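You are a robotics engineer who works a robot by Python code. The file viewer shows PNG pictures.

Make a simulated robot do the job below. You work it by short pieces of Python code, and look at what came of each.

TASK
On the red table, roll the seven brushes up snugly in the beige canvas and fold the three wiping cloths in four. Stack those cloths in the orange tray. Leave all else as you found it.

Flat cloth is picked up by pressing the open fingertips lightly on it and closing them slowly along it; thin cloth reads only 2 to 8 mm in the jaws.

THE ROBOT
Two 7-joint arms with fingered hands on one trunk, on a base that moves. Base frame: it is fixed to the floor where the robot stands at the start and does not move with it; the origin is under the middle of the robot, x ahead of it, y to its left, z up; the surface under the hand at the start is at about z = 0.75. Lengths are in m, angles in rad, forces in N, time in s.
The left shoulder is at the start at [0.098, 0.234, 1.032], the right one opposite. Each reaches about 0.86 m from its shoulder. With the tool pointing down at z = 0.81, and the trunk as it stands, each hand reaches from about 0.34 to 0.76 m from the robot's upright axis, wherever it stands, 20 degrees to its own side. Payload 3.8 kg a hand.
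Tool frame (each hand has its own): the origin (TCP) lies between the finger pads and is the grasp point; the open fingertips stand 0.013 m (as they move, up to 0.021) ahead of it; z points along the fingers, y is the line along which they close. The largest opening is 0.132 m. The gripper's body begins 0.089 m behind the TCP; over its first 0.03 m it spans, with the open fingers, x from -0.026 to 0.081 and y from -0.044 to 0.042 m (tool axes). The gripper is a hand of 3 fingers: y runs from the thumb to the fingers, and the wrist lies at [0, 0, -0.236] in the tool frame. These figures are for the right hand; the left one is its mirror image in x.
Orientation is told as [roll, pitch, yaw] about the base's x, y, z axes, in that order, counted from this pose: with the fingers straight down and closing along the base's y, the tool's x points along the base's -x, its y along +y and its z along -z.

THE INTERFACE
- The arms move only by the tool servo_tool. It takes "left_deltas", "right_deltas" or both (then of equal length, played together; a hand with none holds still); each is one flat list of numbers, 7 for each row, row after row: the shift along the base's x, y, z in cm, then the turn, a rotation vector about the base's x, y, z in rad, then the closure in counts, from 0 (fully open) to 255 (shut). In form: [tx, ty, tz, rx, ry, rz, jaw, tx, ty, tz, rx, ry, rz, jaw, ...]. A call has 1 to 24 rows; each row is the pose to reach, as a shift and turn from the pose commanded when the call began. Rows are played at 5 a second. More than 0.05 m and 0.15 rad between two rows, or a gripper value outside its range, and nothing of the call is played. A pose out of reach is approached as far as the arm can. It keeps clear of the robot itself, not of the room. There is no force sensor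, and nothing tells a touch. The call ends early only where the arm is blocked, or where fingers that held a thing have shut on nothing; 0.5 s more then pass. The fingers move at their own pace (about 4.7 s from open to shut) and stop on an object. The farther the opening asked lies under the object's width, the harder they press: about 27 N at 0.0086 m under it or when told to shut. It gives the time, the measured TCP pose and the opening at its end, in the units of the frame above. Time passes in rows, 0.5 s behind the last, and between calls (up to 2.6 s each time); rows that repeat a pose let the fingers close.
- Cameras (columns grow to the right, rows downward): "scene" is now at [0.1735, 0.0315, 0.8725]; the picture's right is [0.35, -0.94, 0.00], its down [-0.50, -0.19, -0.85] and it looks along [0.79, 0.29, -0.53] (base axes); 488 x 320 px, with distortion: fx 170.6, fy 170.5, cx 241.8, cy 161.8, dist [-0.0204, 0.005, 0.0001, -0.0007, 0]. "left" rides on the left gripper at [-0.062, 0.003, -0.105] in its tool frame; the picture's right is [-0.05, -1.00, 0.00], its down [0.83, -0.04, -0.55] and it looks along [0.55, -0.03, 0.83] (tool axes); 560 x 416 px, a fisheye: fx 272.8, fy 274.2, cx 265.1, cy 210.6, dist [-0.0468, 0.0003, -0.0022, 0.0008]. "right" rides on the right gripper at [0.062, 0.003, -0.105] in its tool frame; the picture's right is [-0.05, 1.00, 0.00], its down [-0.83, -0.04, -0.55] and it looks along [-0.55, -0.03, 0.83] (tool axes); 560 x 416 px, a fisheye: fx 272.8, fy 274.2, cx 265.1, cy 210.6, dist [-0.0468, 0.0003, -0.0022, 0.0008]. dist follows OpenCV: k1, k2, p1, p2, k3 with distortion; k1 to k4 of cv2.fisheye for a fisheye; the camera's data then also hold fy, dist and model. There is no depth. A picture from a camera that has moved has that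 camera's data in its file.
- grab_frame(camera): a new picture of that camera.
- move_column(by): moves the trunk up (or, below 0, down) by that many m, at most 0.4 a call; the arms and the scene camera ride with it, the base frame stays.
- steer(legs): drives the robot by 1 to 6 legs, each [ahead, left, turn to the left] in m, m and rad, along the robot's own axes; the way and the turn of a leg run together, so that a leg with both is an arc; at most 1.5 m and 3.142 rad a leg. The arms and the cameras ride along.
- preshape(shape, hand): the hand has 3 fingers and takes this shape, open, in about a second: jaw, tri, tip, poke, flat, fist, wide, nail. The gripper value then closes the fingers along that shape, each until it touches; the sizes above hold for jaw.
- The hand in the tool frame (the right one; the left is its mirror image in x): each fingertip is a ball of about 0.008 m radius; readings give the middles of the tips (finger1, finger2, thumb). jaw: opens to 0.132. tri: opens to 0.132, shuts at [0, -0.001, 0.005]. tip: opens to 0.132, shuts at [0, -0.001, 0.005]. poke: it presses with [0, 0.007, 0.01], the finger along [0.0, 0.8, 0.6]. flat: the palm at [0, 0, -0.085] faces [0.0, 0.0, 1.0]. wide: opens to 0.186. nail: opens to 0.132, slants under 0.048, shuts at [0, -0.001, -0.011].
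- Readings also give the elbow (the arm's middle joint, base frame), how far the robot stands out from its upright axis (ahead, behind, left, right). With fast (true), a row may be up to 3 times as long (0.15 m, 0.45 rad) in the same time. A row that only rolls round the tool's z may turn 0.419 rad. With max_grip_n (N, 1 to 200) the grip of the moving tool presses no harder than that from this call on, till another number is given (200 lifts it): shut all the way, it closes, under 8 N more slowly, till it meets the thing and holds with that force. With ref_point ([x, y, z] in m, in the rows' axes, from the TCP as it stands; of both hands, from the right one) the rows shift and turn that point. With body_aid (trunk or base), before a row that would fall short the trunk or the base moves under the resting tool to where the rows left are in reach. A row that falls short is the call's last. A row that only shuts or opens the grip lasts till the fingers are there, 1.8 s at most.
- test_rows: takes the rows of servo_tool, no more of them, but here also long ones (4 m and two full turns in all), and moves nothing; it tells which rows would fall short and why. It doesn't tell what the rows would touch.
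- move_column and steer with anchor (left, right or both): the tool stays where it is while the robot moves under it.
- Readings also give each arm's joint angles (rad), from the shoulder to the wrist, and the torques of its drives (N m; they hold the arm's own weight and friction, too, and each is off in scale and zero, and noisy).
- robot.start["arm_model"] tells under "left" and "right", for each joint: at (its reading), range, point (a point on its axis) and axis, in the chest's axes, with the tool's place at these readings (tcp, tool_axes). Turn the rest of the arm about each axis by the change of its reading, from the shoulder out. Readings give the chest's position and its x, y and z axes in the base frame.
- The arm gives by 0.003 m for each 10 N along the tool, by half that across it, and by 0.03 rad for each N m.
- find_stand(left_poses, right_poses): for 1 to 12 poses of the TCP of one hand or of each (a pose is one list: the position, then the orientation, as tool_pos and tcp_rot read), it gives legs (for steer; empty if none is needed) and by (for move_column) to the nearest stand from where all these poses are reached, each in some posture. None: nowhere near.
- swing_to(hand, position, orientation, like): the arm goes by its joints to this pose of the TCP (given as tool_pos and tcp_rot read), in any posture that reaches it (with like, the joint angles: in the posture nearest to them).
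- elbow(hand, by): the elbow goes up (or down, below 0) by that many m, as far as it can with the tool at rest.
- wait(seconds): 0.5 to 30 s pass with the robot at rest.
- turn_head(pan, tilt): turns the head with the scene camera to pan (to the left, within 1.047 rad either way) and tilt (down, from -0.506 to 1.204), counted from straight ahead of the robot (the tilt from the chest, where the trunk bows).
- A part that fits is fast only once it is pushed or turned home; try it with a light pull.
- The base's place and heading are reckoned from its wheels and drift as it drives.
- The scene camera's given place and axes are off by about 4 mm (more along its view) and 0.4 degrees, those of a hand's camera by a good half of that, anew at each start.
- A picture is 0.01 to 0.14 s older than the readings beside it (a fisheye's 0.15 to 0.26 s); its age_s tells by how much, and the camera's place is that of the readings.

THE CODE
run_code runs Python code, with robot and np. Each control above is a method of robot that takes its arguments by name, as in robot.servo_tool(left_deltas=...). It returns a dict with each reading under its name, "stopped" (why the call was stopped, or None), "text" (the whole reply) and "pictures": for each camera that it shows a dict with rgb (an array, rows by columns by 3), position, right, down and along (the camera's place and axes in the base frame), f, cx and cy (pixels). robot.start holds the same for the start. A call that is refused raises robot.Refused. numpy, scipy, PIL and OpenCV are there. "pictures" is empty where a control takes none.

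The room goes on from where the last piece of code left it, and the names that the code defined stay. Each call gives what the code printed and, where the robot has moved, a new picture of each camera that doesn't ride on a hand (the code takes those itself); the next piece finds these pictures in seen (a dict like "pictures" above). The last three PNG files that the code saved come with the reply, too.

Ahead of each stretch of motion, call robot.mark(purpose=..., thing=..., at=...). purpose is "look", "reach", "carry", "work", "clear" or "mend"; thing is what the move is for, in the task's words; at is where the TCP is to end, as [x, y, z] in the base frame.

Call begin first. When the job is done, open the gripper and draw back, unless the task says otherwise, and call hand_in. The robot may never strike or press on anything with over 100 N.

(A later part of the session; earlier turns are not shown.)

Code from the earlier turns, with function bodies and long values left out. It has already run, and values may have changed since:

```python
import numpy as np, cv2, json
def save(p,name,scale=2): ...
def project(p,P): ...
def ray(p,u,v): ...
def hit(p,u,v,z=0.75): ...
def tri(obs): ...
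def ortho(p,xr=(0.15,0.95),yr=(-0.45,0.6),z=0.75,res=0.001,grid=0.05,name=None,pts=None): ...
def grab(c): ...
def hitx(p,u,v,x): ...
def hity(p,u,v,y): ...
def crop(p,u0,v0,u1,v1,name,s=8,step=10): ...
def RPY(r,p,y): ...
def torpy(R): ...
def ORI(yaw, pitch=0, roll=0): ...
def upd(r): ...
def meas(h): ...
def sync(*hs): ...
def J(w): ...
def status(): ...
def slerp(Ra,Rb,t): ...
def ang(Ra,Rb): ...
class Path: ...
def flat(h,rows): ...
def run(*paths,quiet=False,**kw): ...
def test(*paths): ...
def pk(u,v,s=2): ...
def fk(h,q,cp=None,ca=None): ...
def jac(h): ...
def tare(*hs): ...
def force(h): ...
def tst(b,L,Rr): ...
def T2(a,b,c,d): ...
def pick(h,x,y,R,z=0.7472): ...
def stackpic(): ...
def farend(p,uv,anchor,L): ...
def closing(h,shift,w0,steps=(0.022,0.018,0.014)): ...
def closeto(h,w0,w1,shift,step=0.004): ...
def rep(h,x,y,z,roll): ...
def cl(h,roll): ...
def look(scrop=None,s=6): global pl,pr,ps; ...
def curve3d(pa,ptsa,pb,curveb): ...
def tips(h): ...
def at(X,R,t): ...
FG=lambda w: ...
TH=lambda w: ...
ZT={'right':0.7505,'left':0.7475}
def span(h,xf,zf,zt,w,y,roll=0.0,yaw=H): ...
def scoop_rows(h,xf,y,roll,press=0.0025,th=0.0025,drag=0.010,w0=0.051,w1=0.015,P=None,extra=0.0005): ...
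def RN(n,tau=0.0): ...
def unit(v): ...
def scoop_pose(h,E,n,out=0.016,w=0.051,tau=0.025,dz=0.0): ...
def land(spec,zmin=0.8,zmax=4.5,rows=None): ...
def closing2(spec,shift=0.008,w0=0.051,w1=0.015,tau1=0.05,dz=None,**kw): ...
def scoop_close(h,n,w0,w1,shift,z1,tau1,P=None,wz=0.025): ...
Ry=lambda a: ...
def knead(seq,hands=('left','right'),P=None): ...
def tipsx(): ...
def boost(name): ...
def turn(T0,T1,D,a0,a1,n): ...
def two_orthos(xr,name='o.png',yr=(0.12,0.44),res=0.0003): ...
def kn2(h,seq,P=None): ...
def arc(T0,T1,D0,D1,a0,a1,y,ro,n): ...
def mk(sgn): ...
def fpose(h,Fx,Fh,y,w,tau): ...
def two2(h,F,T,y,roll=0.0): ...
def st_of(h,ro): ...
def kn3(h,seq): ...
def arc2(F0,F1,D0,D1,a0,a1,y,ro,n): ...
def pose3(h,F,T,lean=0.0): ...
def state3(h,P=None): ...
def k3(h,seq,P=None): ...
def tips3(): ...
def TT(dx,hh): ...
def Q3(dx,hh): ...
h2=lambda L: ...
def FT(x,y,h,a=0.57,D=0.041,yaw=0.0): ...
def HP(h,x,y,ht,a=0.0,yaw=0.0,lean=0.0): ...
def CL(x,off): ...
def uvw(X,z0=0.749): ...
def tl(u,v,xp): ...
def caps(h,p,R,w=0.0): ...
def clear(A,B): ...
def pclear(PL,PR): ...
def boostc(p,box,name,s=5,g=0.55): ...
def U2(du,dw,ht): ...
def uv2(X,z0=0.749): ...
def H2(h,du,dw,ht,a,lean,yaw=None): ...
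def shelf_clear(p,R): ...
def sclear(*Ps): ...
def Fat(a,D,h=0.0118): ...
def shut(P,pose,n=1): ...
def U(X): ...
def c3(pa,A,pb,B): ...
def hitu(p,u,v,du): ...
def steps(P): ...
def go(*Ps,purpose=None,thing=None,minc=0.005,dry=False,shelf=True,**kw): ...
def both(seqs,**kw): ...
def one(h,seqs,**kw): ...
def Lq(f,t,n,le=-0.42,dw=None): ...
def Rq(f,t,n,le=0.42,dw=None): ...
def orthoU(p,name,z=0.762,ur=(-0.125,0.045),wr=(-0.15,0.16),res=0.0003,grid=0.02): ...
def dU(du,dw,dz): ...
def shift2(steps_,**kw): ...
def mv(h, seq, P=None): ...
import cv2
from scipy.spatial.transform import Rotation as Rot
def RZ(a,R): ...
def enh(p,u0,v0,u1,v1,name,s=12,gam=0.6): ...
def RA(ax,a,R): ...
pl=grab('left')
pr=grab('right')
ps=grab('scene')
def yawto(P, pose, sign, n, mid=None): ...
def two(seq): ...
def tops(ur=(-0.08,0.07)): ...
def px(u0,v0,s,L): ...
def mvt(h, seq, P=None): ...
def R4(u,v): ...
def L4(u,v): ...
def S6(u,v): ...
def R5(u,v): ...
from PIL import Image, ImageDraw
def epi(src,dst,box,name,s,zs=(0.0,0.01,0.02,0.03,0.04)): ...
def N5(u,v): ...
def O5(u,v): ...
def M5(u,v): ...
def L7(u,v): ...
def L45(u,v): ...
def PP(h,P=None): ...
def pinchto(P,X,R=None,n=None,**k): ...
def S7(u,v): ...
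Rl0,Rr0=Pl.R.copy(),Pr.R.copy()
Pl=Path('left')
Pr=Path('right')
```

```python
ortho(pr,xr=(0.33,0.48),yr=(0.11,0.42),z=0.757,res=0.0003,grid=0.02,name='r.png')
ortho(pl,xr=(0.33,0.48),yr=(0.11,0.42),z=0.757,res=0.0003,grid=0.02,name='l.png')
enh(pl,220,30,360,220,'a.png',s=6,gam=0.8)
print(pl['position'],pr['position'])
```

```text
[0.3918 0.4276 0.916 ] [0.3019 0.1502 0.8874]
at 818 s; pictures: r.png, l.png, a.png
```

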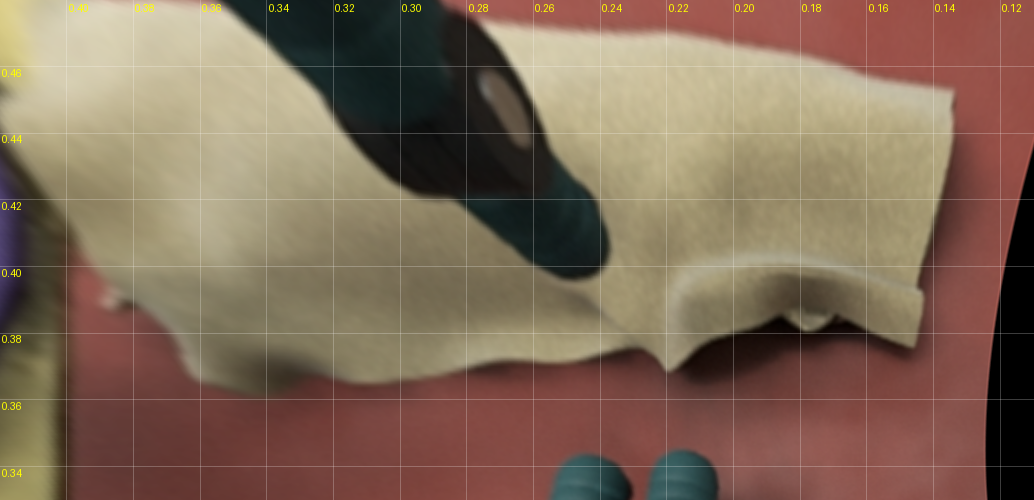

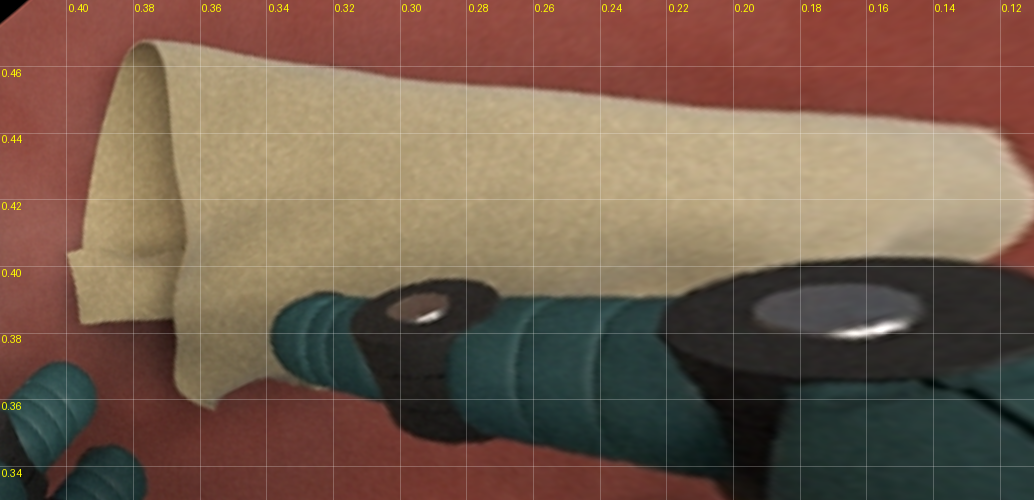

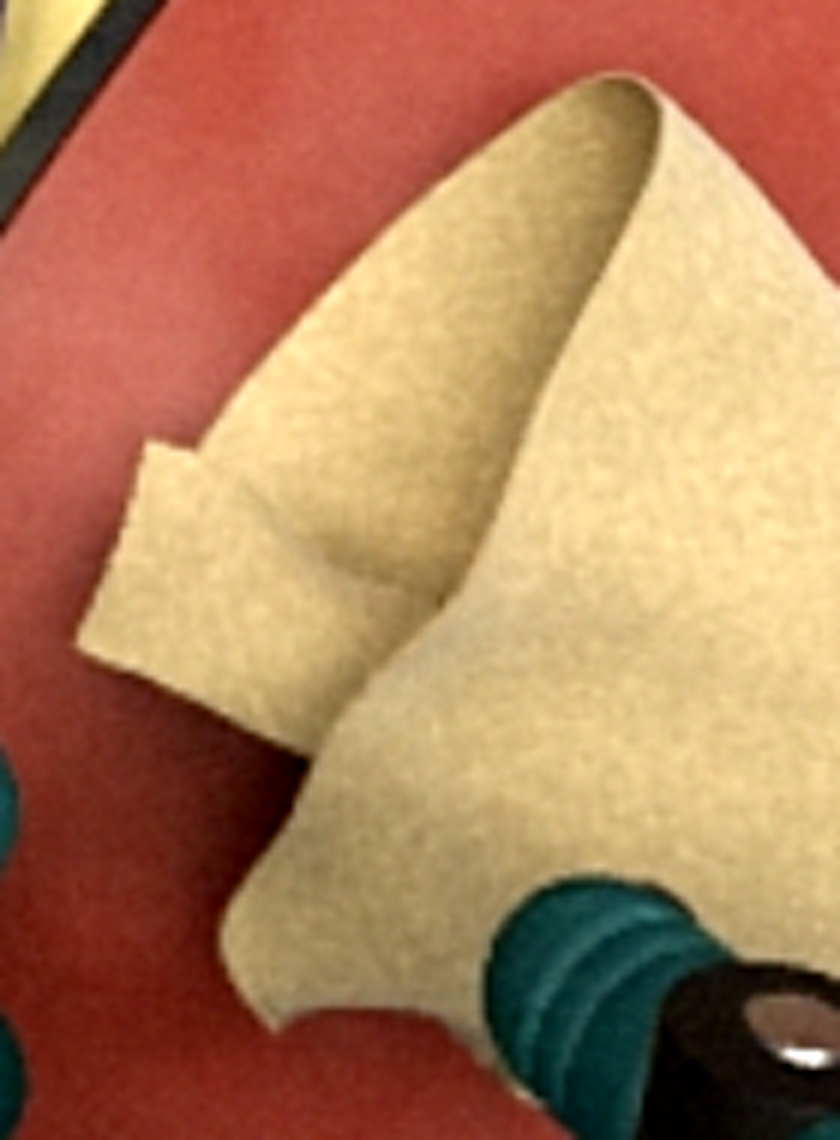

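```python
pl0,pr0=pl,pr
Pl=Path('left'); Pr=Path('right')
Pl.to(*pose3('left',(0.362,0.396,0.022),(0.422,0.386,0.034),0.05),n=7)
Pr.to(*pose3('right',(0.352,0.208,0.013),(0.440,0.208,0.058),0.0),n=7,via=[Pr.p+[0.005,0,0.004]])
go(Pl,Pr,purpose='reach',thing='beige canvas')
look((130,160,290,220),s=7)
enh(pl,170,90,380,300,'l.png',s=5,gam=0.8)
enh(pr,130,20,400,330,'r.png',s=3.5,gam=0.7)
```

```text
hands (0.0796, 12, 12) shelf 0.1903 steps [array([0.005, 0.126]), array([0.007, 0.007])] rows 7 reach True
left F [0.3623 0.396  0.0224] dh -0.0022 T [0.421  0.3862 0.0335] w 0.0437 errz 0.2
right F [0.3534 0.208  0.0133] dh 0.0 T [0.4408 0.2069 0.0577] w 0.0803 errz -0.1
at 820 s; pictures: scene, a.png, l.png, r.png
```

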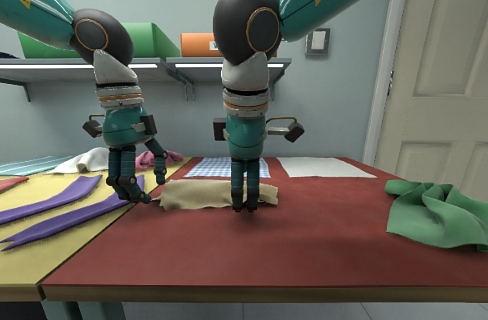

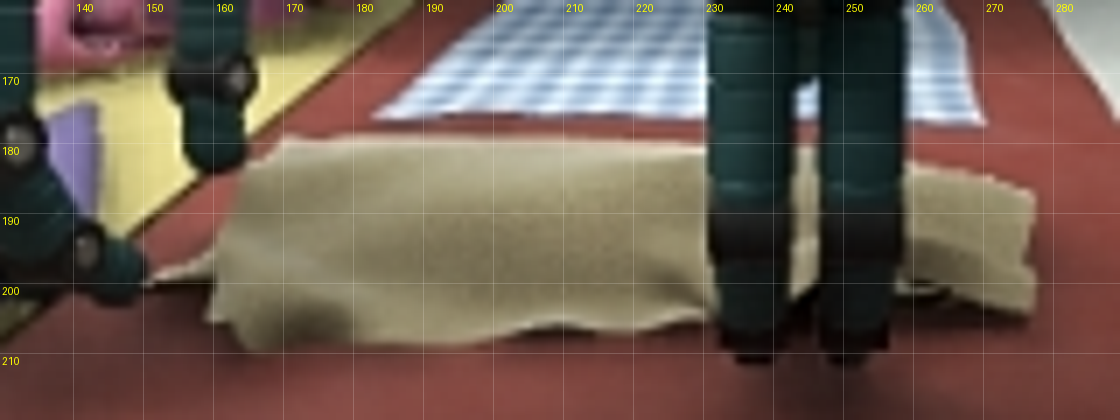

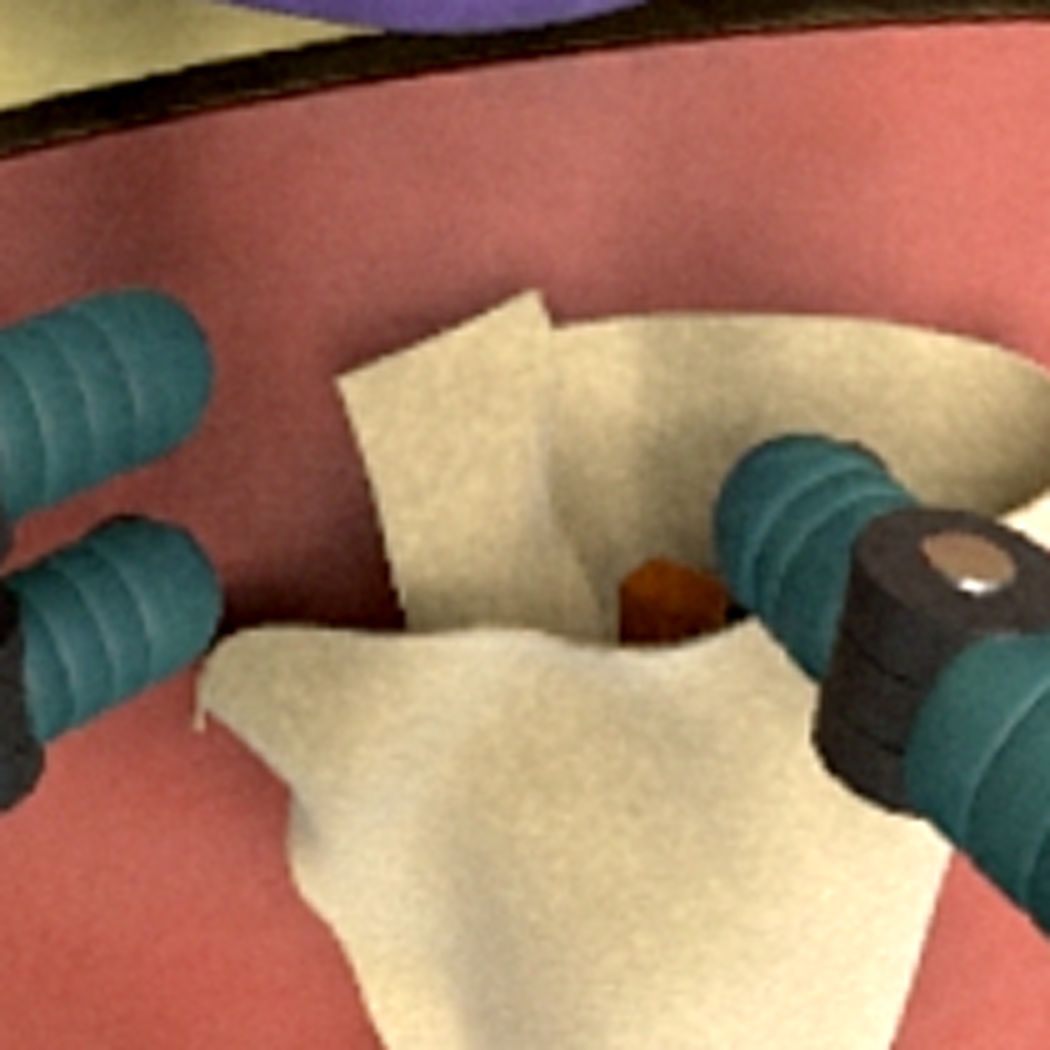

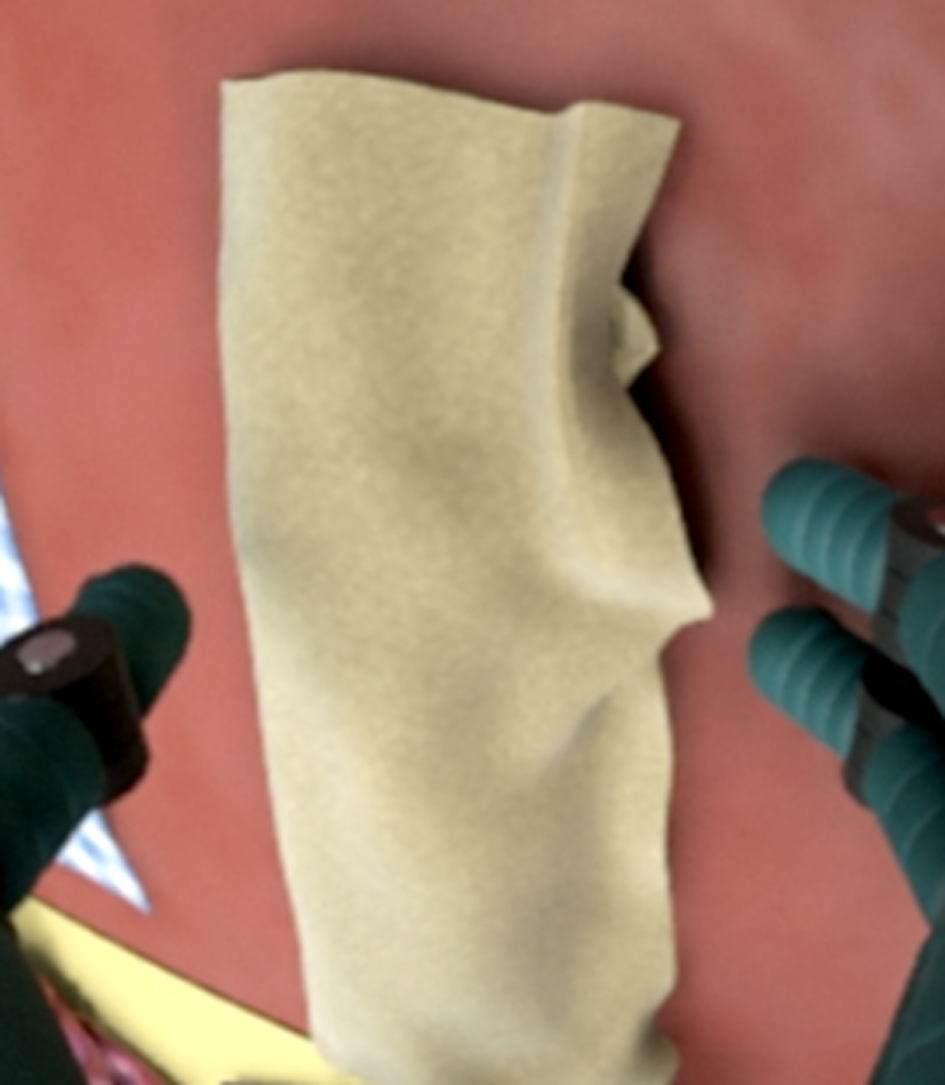

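```python
def A6(u,v): return (pl0,220+u/6-0.42,30+v/6-0.42)
def B5(u,v): return (pl,170+u/5-0.4,90+v/5-0.4)
def S7b(u,v): return (ps,130+u/7-0.43,160+v/7-0.43)
print(pl['position'])
for nm,o in dict(fold=[A6(78,648),B5(337,380)],corner=[A6(147,438),B5(538,290)],flapc=[A6(275,1030),B5(198,730)],foldS=[B5(337,380),(ps,130+135/7-0.43,150+362/7-0.43)]).items():
    X,e=tri(o); print(nm,(X-[0,0,0.75]).round(4),np.round(e,4))
for z in (0.005,0.012,0.02): print(z,hit(*B5(670,590),0.75+z).round(3),hit(*B5(600,630),0.75+z).round(3),hit(*B5(405,625),0.75+z).round(3),hit(*B5(510,628),0.75+z).round(3))
def C35(u,v): return (pr,130+u/3.5-0.36,20+v/3.5-0.36)
def D2(u,v): return (pr0,u/2-0.25,v/2-0.25)
for nm,o in dict(spike=[C35(712,610),D2(527,330)],rc=[C35(680,122),D2(500,77)],pleat=[C35(658,350),D2(488,187)],ff=[C35(222,82),D2(306,72)]).items():
    X,e=tri(o); print(nm,(X-[0,0,0.75]).round(4),np.round(e,4))
```

```text
[0.3815 0.4621 0.8793]
fold [3.811e-01 3.938e-01 1.000e-04] [0.0014 0.0014]
corner [ 0.404   0.3981 -0.0042] [0.0012 0.0012]
flapc [0.3565 0.3564 0.0084] [0.0011 0.0011]
foldS [0.3811 0.3944 0.0054] [0.0022 0.0022]
0.005 [0.414 0.361 0.755] [0.405 0.357 0.755] [0.382 0.363 0.755] [0.394 0.36  0.755]
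0.012 [0.412 0.366 0.762] [0.404 0.363 0.762] [0.382 0.369 0.762] [0.393 0.365 0.762]
0.02 [0.41  0.373 0.77 ] [0.402 0.369 0.77 ] [0.382 0.375 0.77 ] [0.393 0.372 0.77 ]
spike [0.3717 0.2228 0.001 ] [0.0004 0.0004]
rc [0.3785 0.1457 0.0026] [0.0002 0.0002]
pleat [0.3803 0.1781 0.0077] [0.0006 0.0006]
ff [0.4549 0.1341 0.0046] [0. 0.]
at 820 s; pictures: none, as the robot has not moved
```

```python
P=k3('left',[((0.364,0.392,0.011),(0.425,0.382,0.014),0.0,2),((0.365,0.392,0.0055),(0.425,0.382,0.0078),0.0,2),((0.388,0.388,0.0055),(0.425,0.382,0.0078),0.0,5)])
go(P,purpose='reach',thing='beige canvas')
look((130,160,290,220),s=7)
enh(pl,170,90,380,300,'l.png',s=5,gam=0.8)
```

```text
hands (0.0766, 12, 12) shelf 0.1474 steps [array([0.008, 0.078])] rows 9 reach True
left F [0.3935 0.3869 0.0071] dh 0.0003 T [0.4171 0.3824 0.0091] w 0.0148 errz -0.1
right F [0.3532 0.2082 0.0134] dh 0.0 T [0.4407 0.2071 0.0578] w 0.0803 errz -0.0
at 823 s; pictures: scene, r.png, a.png, l.png
```

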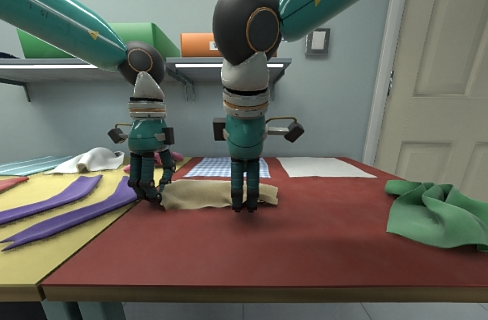

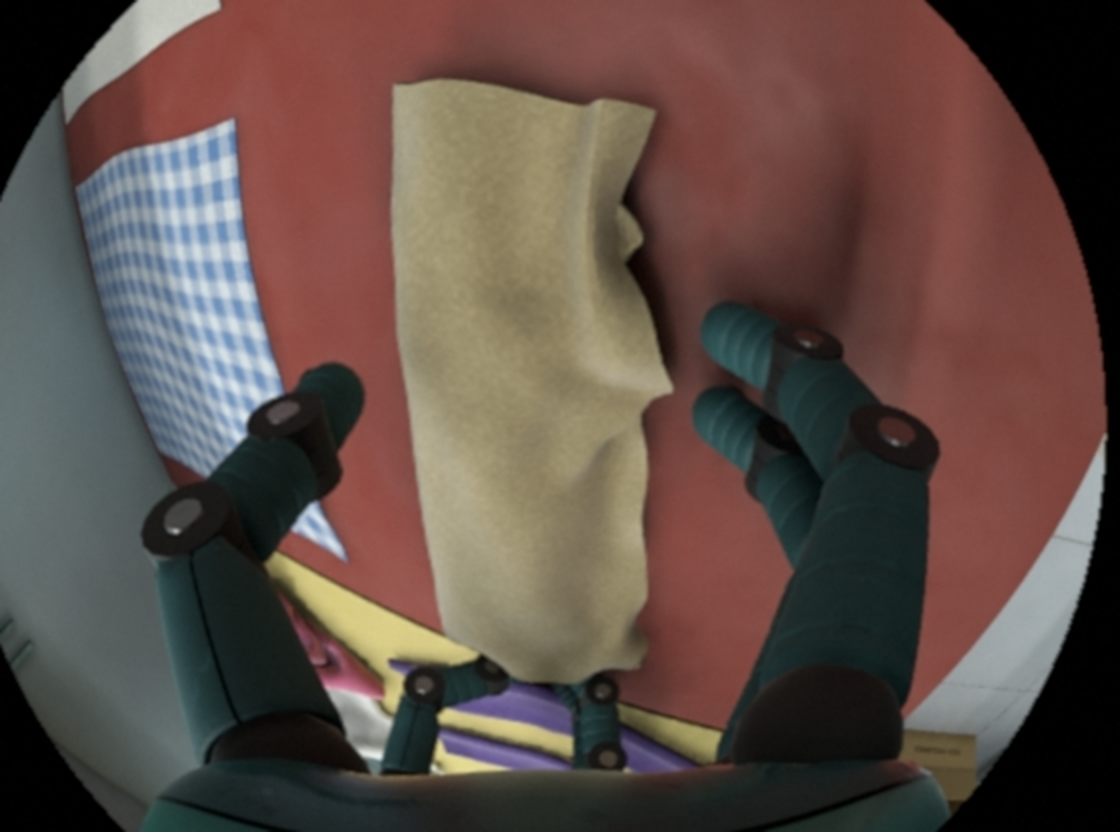

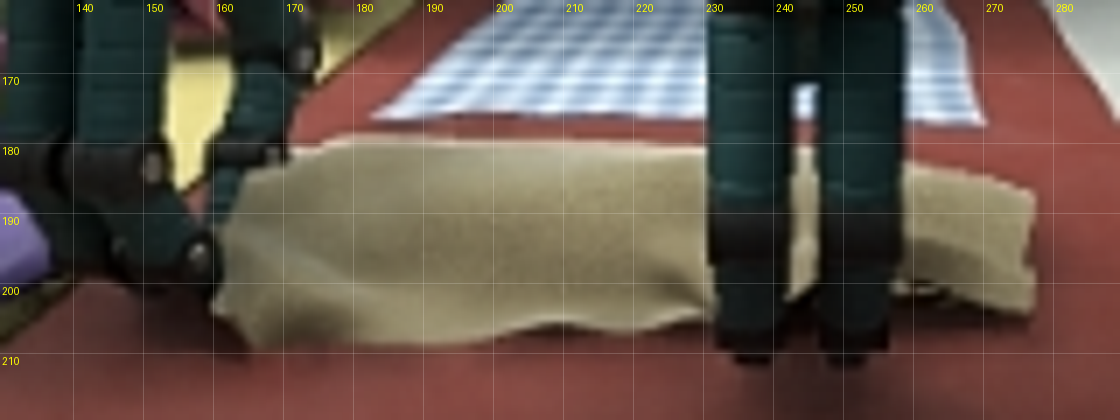

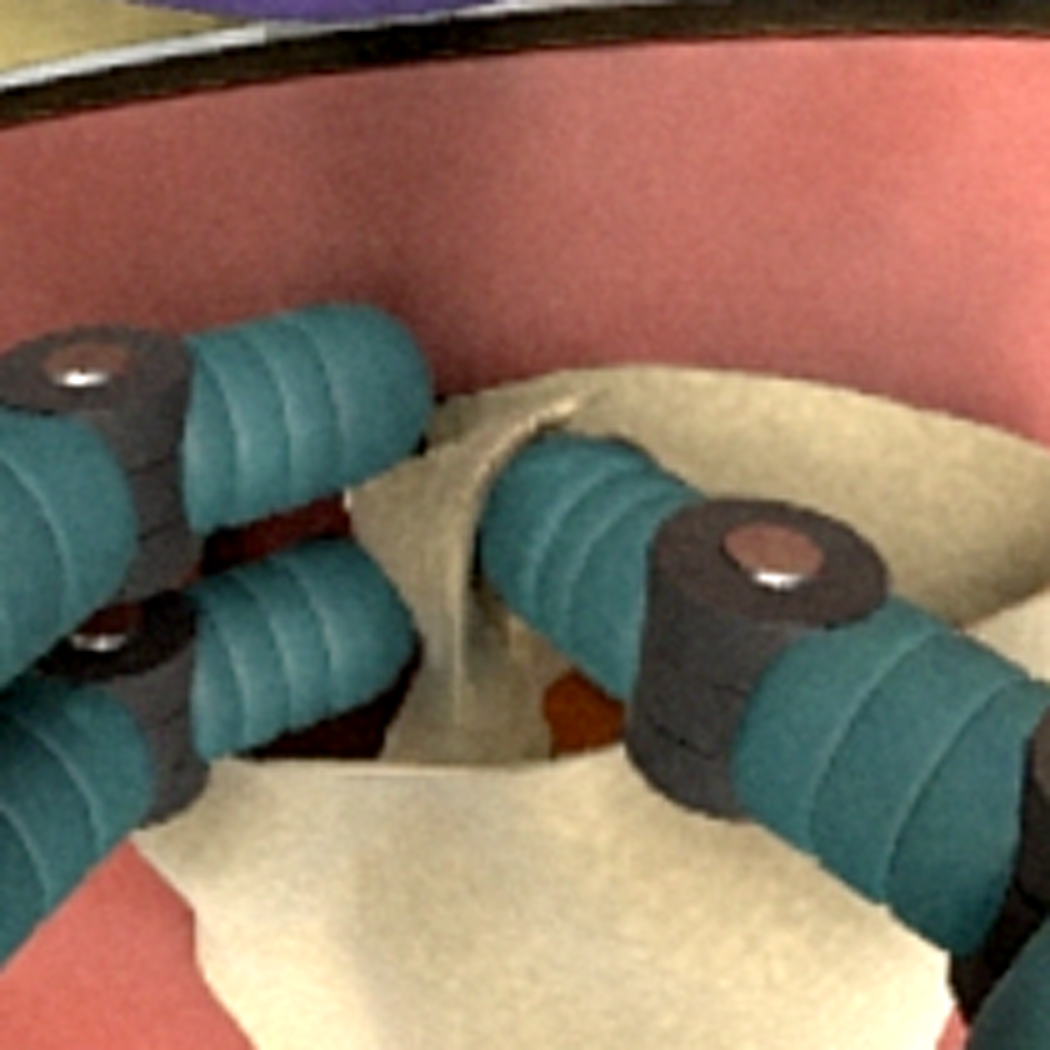

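```python
P=Path('left'); P.to(P.p+[-0.001,0,0.001],j=J(0.006),n=2); P.hold(3,255)
go(P,purpose='reach',thing='beige canvas',max_grip_n=20)
P=mv('left',[(0.002,0.002,0.016,2)])
go(P,purpose='work',thing='beige canvas')
look((130,160,290,220),s=7)
enh(pl,170,90,380,300,'l.png',s=5,gam=0.8)
```

```text
hands (0.0802, 12, 12) shelf 0.1477 steps [array([0.001, 0.   ])] rows 5 reach True
left F [0.4005 0.386  0.0102] dh 0.0013 T [0.4096 0.384  0.0119] w 0.0056 errz 0.1
right F [0.3532 0.2082 0.0134] dh 0.0 T [0.4407 0.2071 0.0578] w 0.0803 errz -0.0
hands (0.0805, 12, 12) shelf 0.1424 steps [array([0.008, 0.   ])] rows 2 reach True
left F [0.4021 0.388  0.0245] dh 0.0019 T [0.4125 0.386  0.0276] w 0.0032 errz -0.2
right F [0.3532 0.2082 0.0133] dh 0.0 T [0.4407 0.2071 0.0577] w 0.0803 errz -0.1
at 825 s; pictures: scene, r.png, a.png, l.png
```

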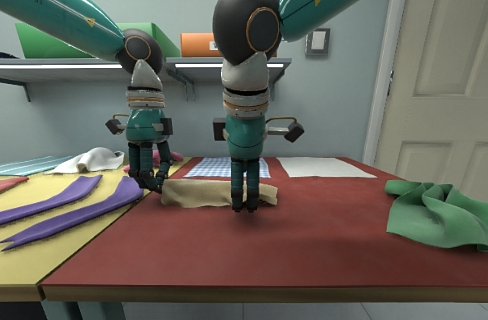

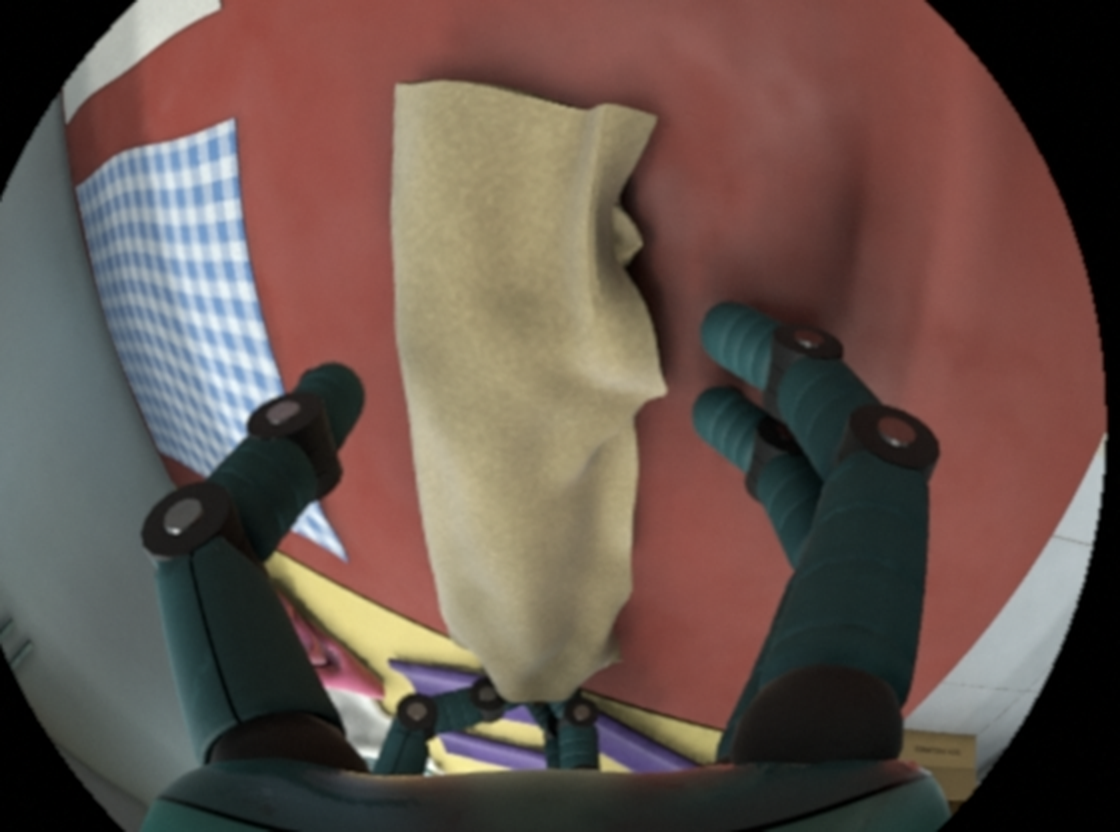

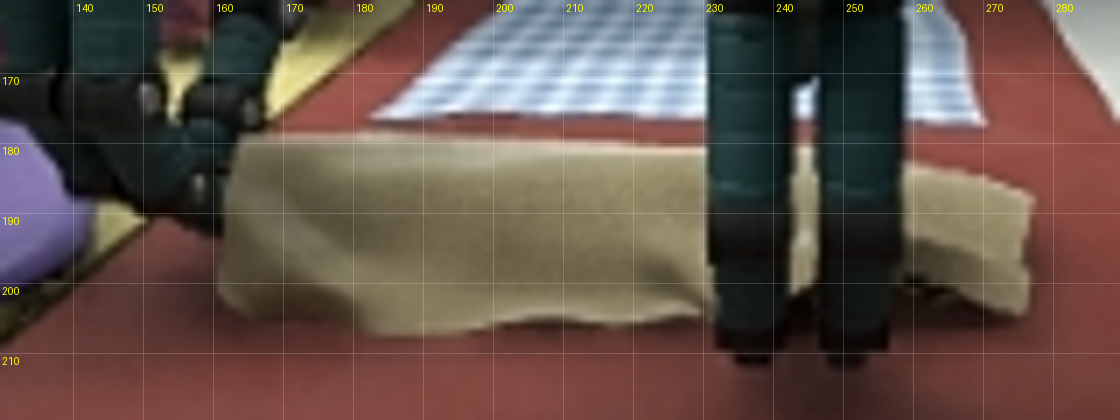

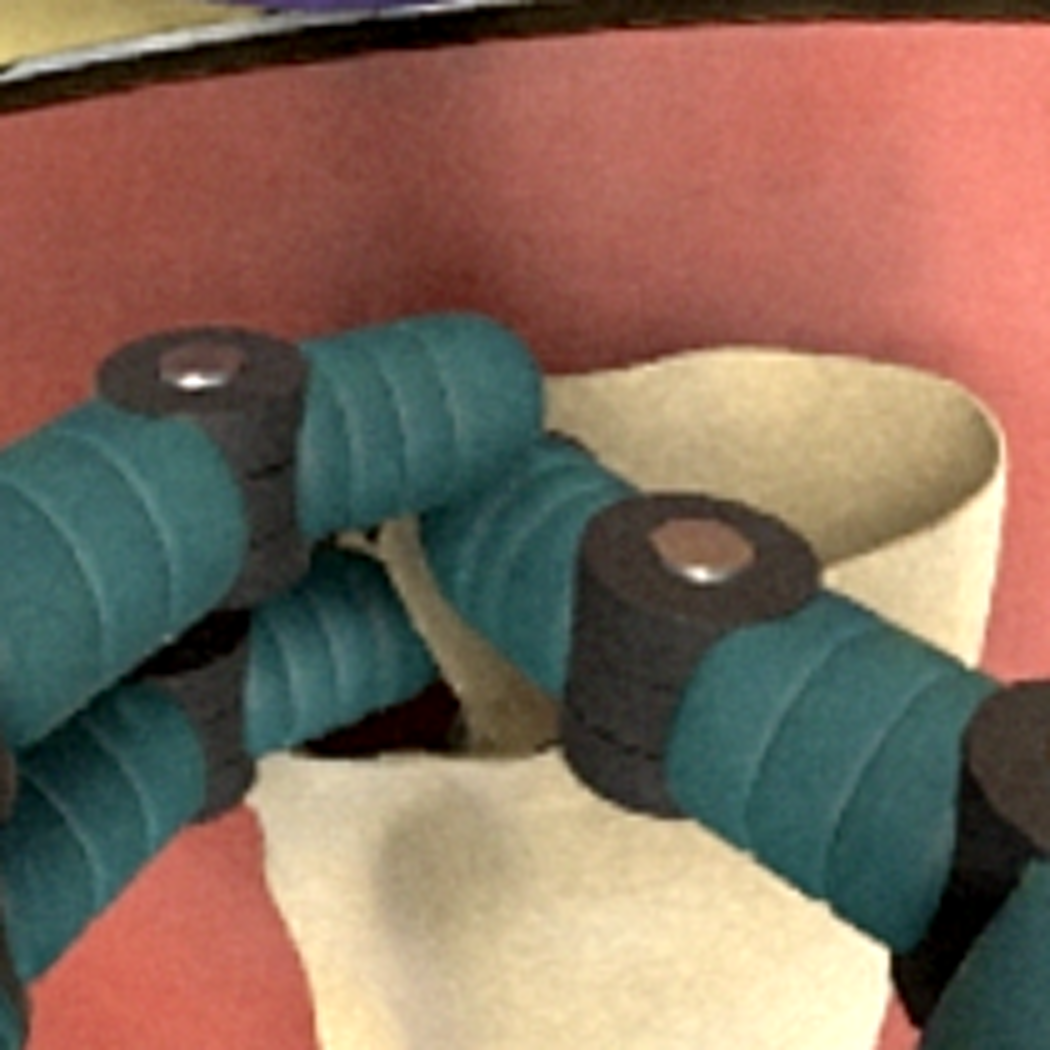

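```python
Pl=Path('left'); pinchto(Pl,(0.409,0.391,0.039),n=5)
Pr=k3('right',[((0.372,0.220,0.019),(0.452,0.220,0.048),0.0,3),((0.386,0.222,0.012),(0.451,0.222,0.037),0.0,3),((0.393,0.222,0.0095),(0.448,0.222,0.033),0.0,2)]); Pr.hold(1)
go(Pl,Pr,purpose='work',thing='beige canvas')
look((130,160,290,220),s=7)
```

```text
hands (0.0618, 12, 12) shelf 0.1387 steps [array([0.003, 0.   ]), array([0.007, 0.047])] rows 9 reach True
left F [0.4029 0.3922 0.0398] dh 0.0019 T [0.4133 0.3901 0.0429] w 0.0032 errz 0.0
right F [0.3972 0.2216 0.0133] dh -0.0002 T [0.4395 0.2224 0.0318] w 0.0344 errz 0.6
at 828 s; pictures: scene, r.png, l.png, a.png
```

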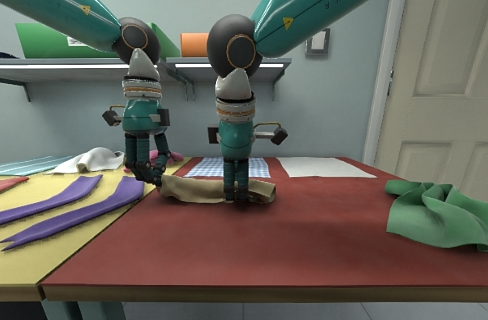

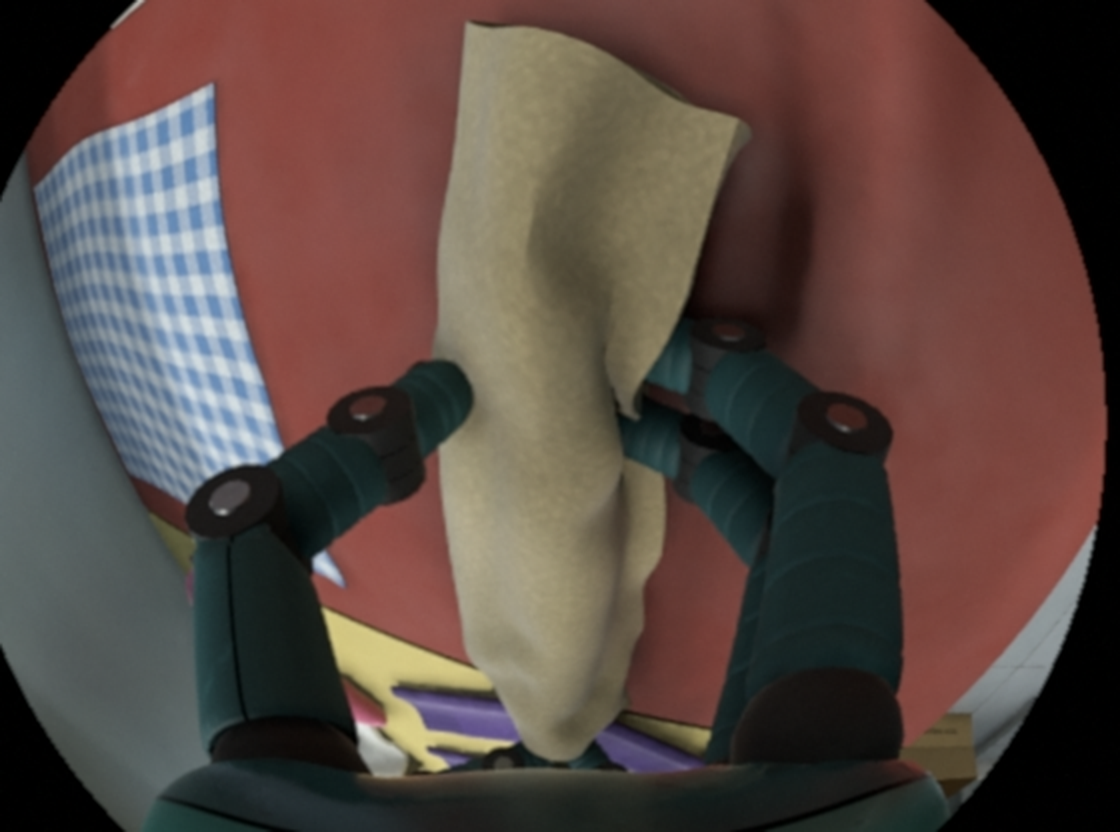

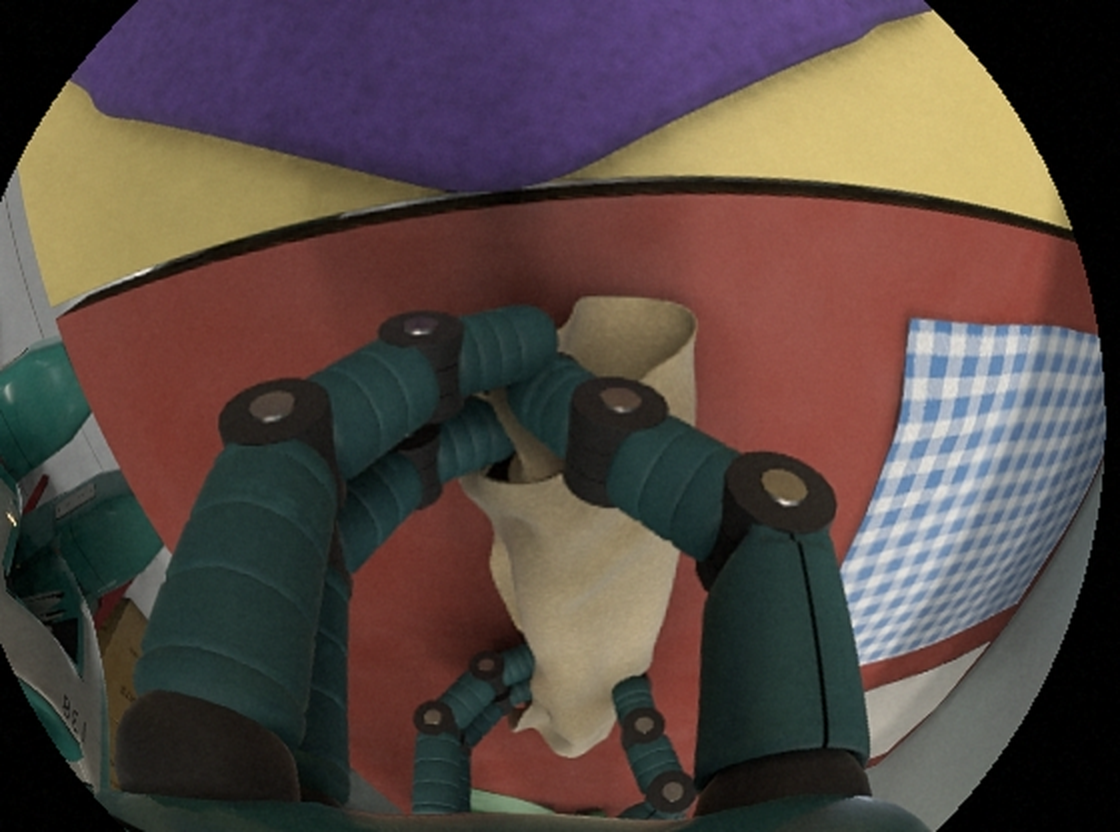

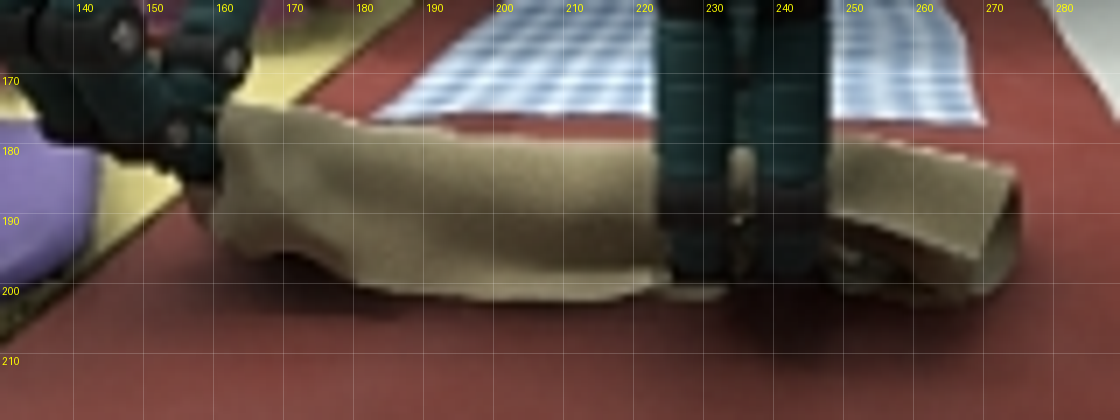

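```python
def spin(P,c,a,sh,n):
    """turn the hand about the y line through c=(x,h) by a (>0 forward), shifting by sh=(dx,dh)"""
    C=np.array([c[0],0,c[1]+ZT[P.h]]); p0,Ra=P.p.copy(),P.R.copy()
    for i in range(1,n+1):
        t=i/n; Q=Rot.from_rotvec([0,a*t,0]).as_matrix()
        P.to(C+Q@(p0-C)+np.array([sh[0],0,sh[1]])*t,Q@Ra,n=1)
    return P
Pr=spin(Path('right'),(0.426,0.019),0.88,(0.011,0.001),10)
Pl=Path('left'); Rl0=Pl.R.copy()
for X,t,n in (((0.420,0.391,0.049),0.05,3),((0.437,0.391,0.054),0.12,4),((0.453,0.391,0.051),0.2,3)): pinchto(Pl,X,RA([0,1,0],t,Rl0),n=n)
go(Pl,Pr,purpose='work',thing='beige canvas')
look((130,160,290,220),s=7)
```

```text
hands (0.0611, 12, 12) shelf 0.0258 steps [array([0.006, 0.027]), array([0.002, 0.088])] rows 10 reach True
left F [0.4476 0.3919 0.0529] dh -0.0002 T [0.4585 0.3898 0.0539] w 0.0032 errz -0.0
right F [0.4139 0.2218 0.0367] dh -0.0011 T [0.4541 0.2214 0.0159] w 0.0279 errz 0.2
at 831 s; pictures: scene, r.png, l.png, a.png
```

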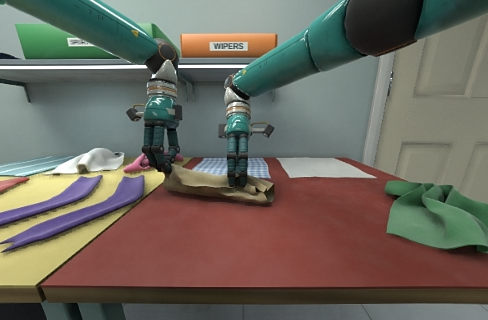

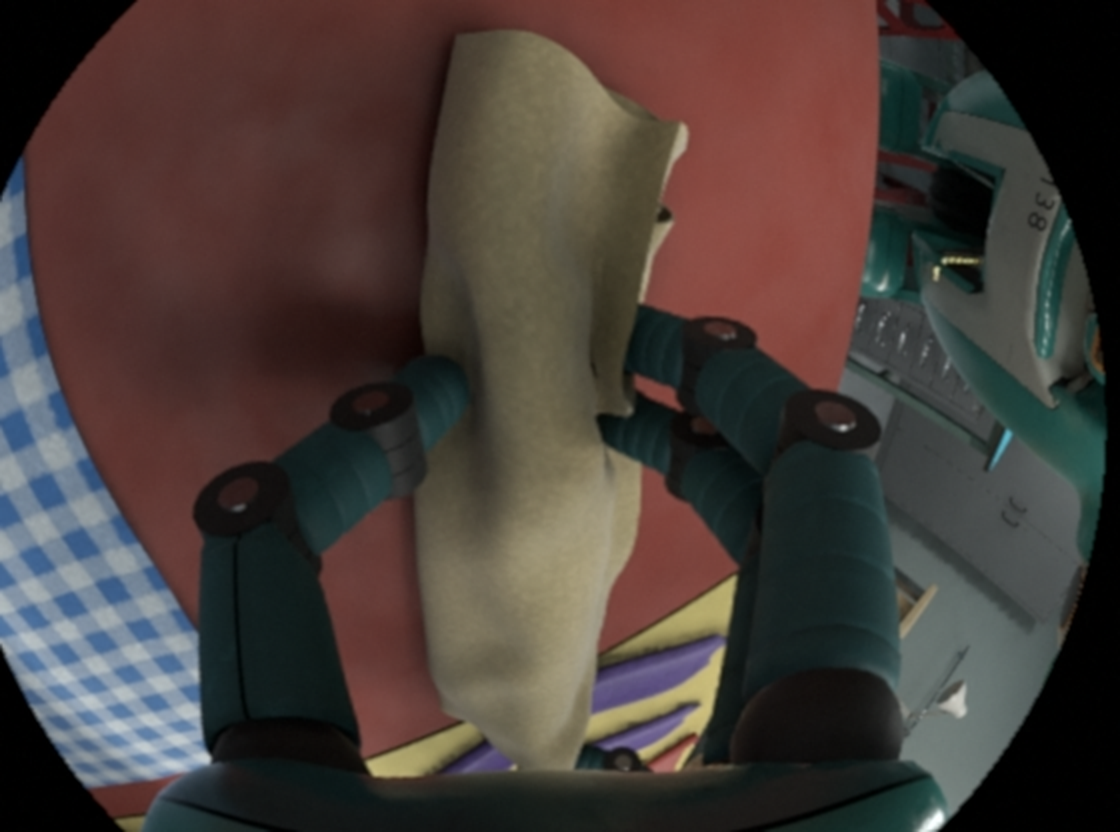

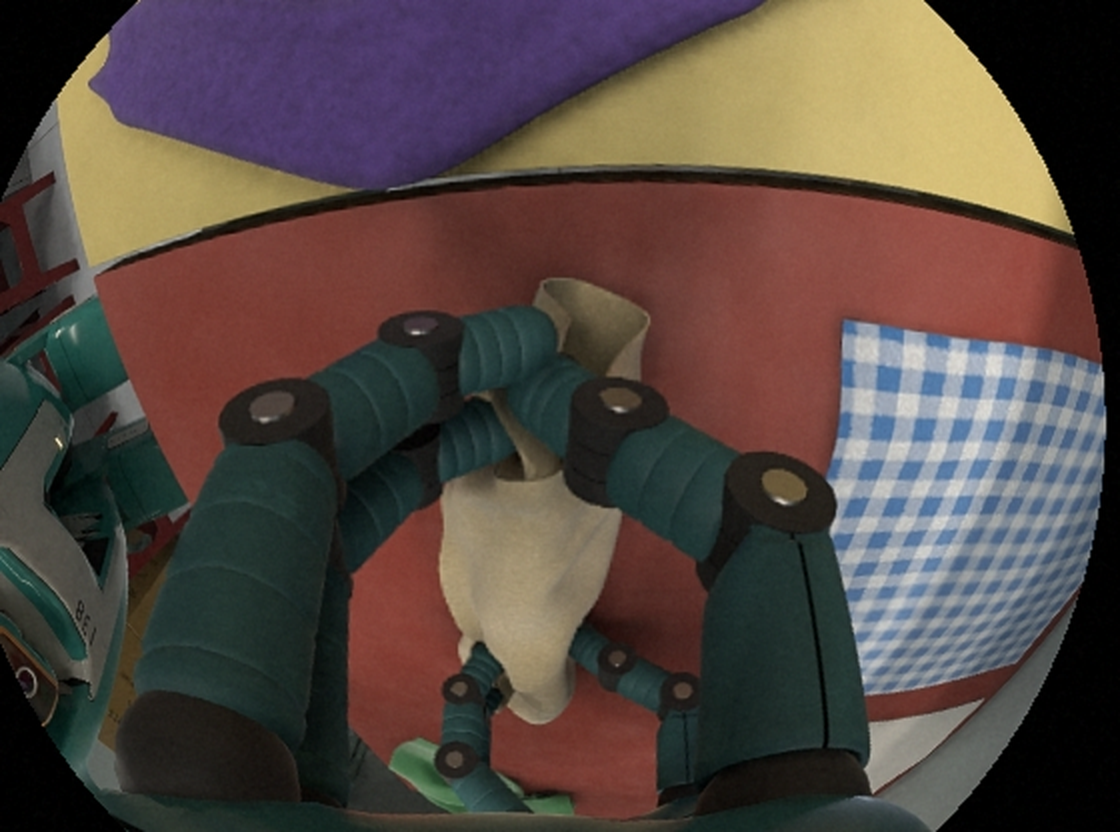

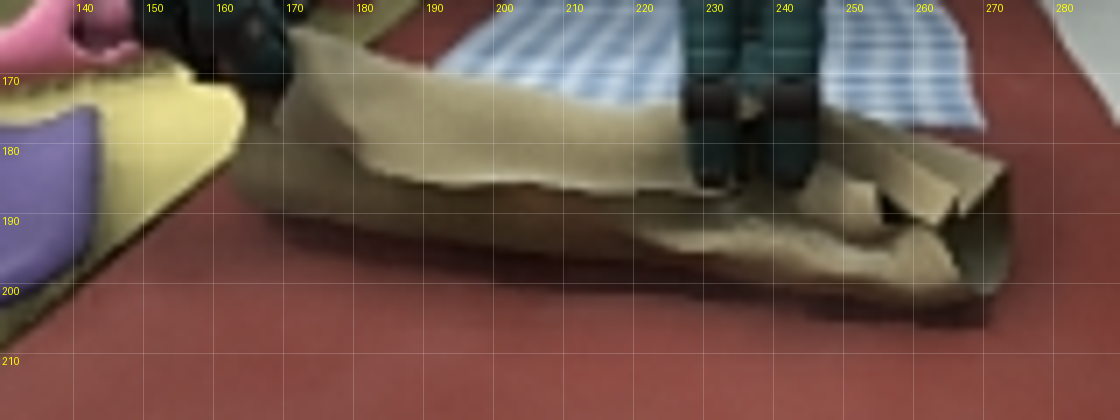

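```python
ortho(pr,xr=(0.37,0.51),yr=(0.11,0.42),z=0.77,res=0.0003,grid=0.02,name='r.png')
ortho(pl,xr=(0.37,0.51),yr=(0.11,0.42),z=0.77,res=0.0003,grid=0.02,name='l.png')
im=ps['rgb'][160:210,155:285].astype(float); im=np.clip((im/190)**0.7,0,1)*255
Image.fromarray(cv2.resize(im.astype(np.uint8),None,fx=8,fy=8,interpolation=cv2.INTER_CUBIC)).save('a.png')
```

```text
at 831 s; pictures: r.png, l.png, a.png
```

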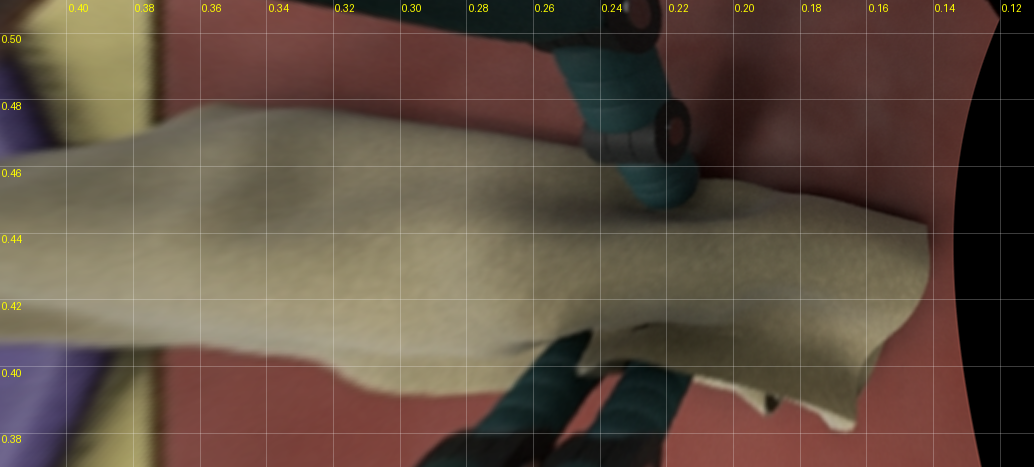

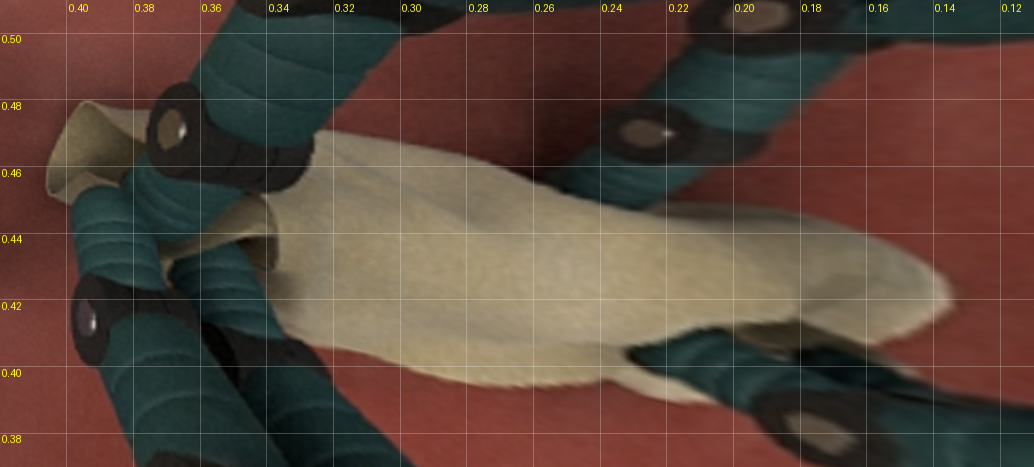

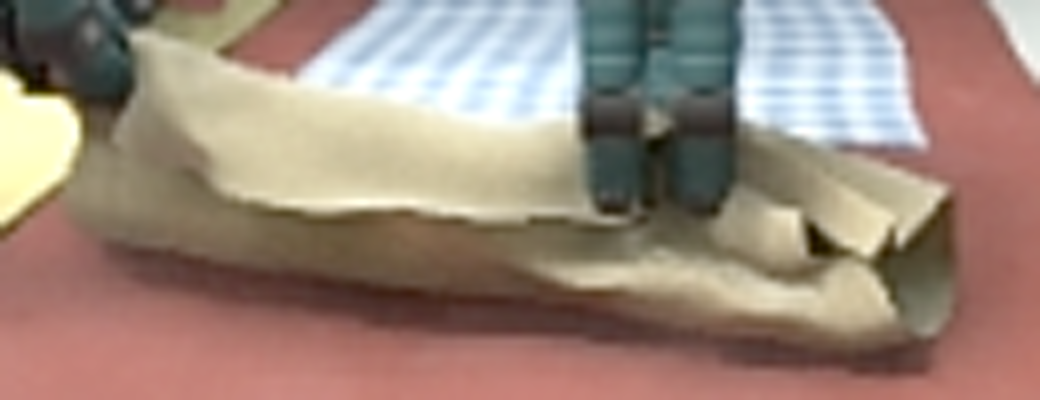

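```python
Pl=Path('left'); Rl0=Pl.R.copy()
for X,t,n in (((0.466,0.391,0.043),0.05,3),((0.474,0.390,0.030),0.1,3)): pinchto(Pl,X,RA([0,1,0],t,Rl0),n=n)
go(Pl,purpose='work',thing='beige canvas')
look((130,160,290,220),s=7)
enh(pl,170,90,380,380,'l.png',s=4,gam=0.8)
```

```text
hands (0.0583, 12, 12) shelf 0.0157 steps [array([0.005, 0.017])] rows 6 reach True
left F [0.4684 0.391  0.0321] dh -0.0012 T [0.4792 0.3889 0.032 ] w 0.0032 errz -0.4
right F [0.4165 0.2222 0.0354] dh -0.0012 T [0.4529 0.2223 0.016 ] w 0.0229 errz 0.4
at 833 s; pictures: scene, r.png, a.png, l.png
```

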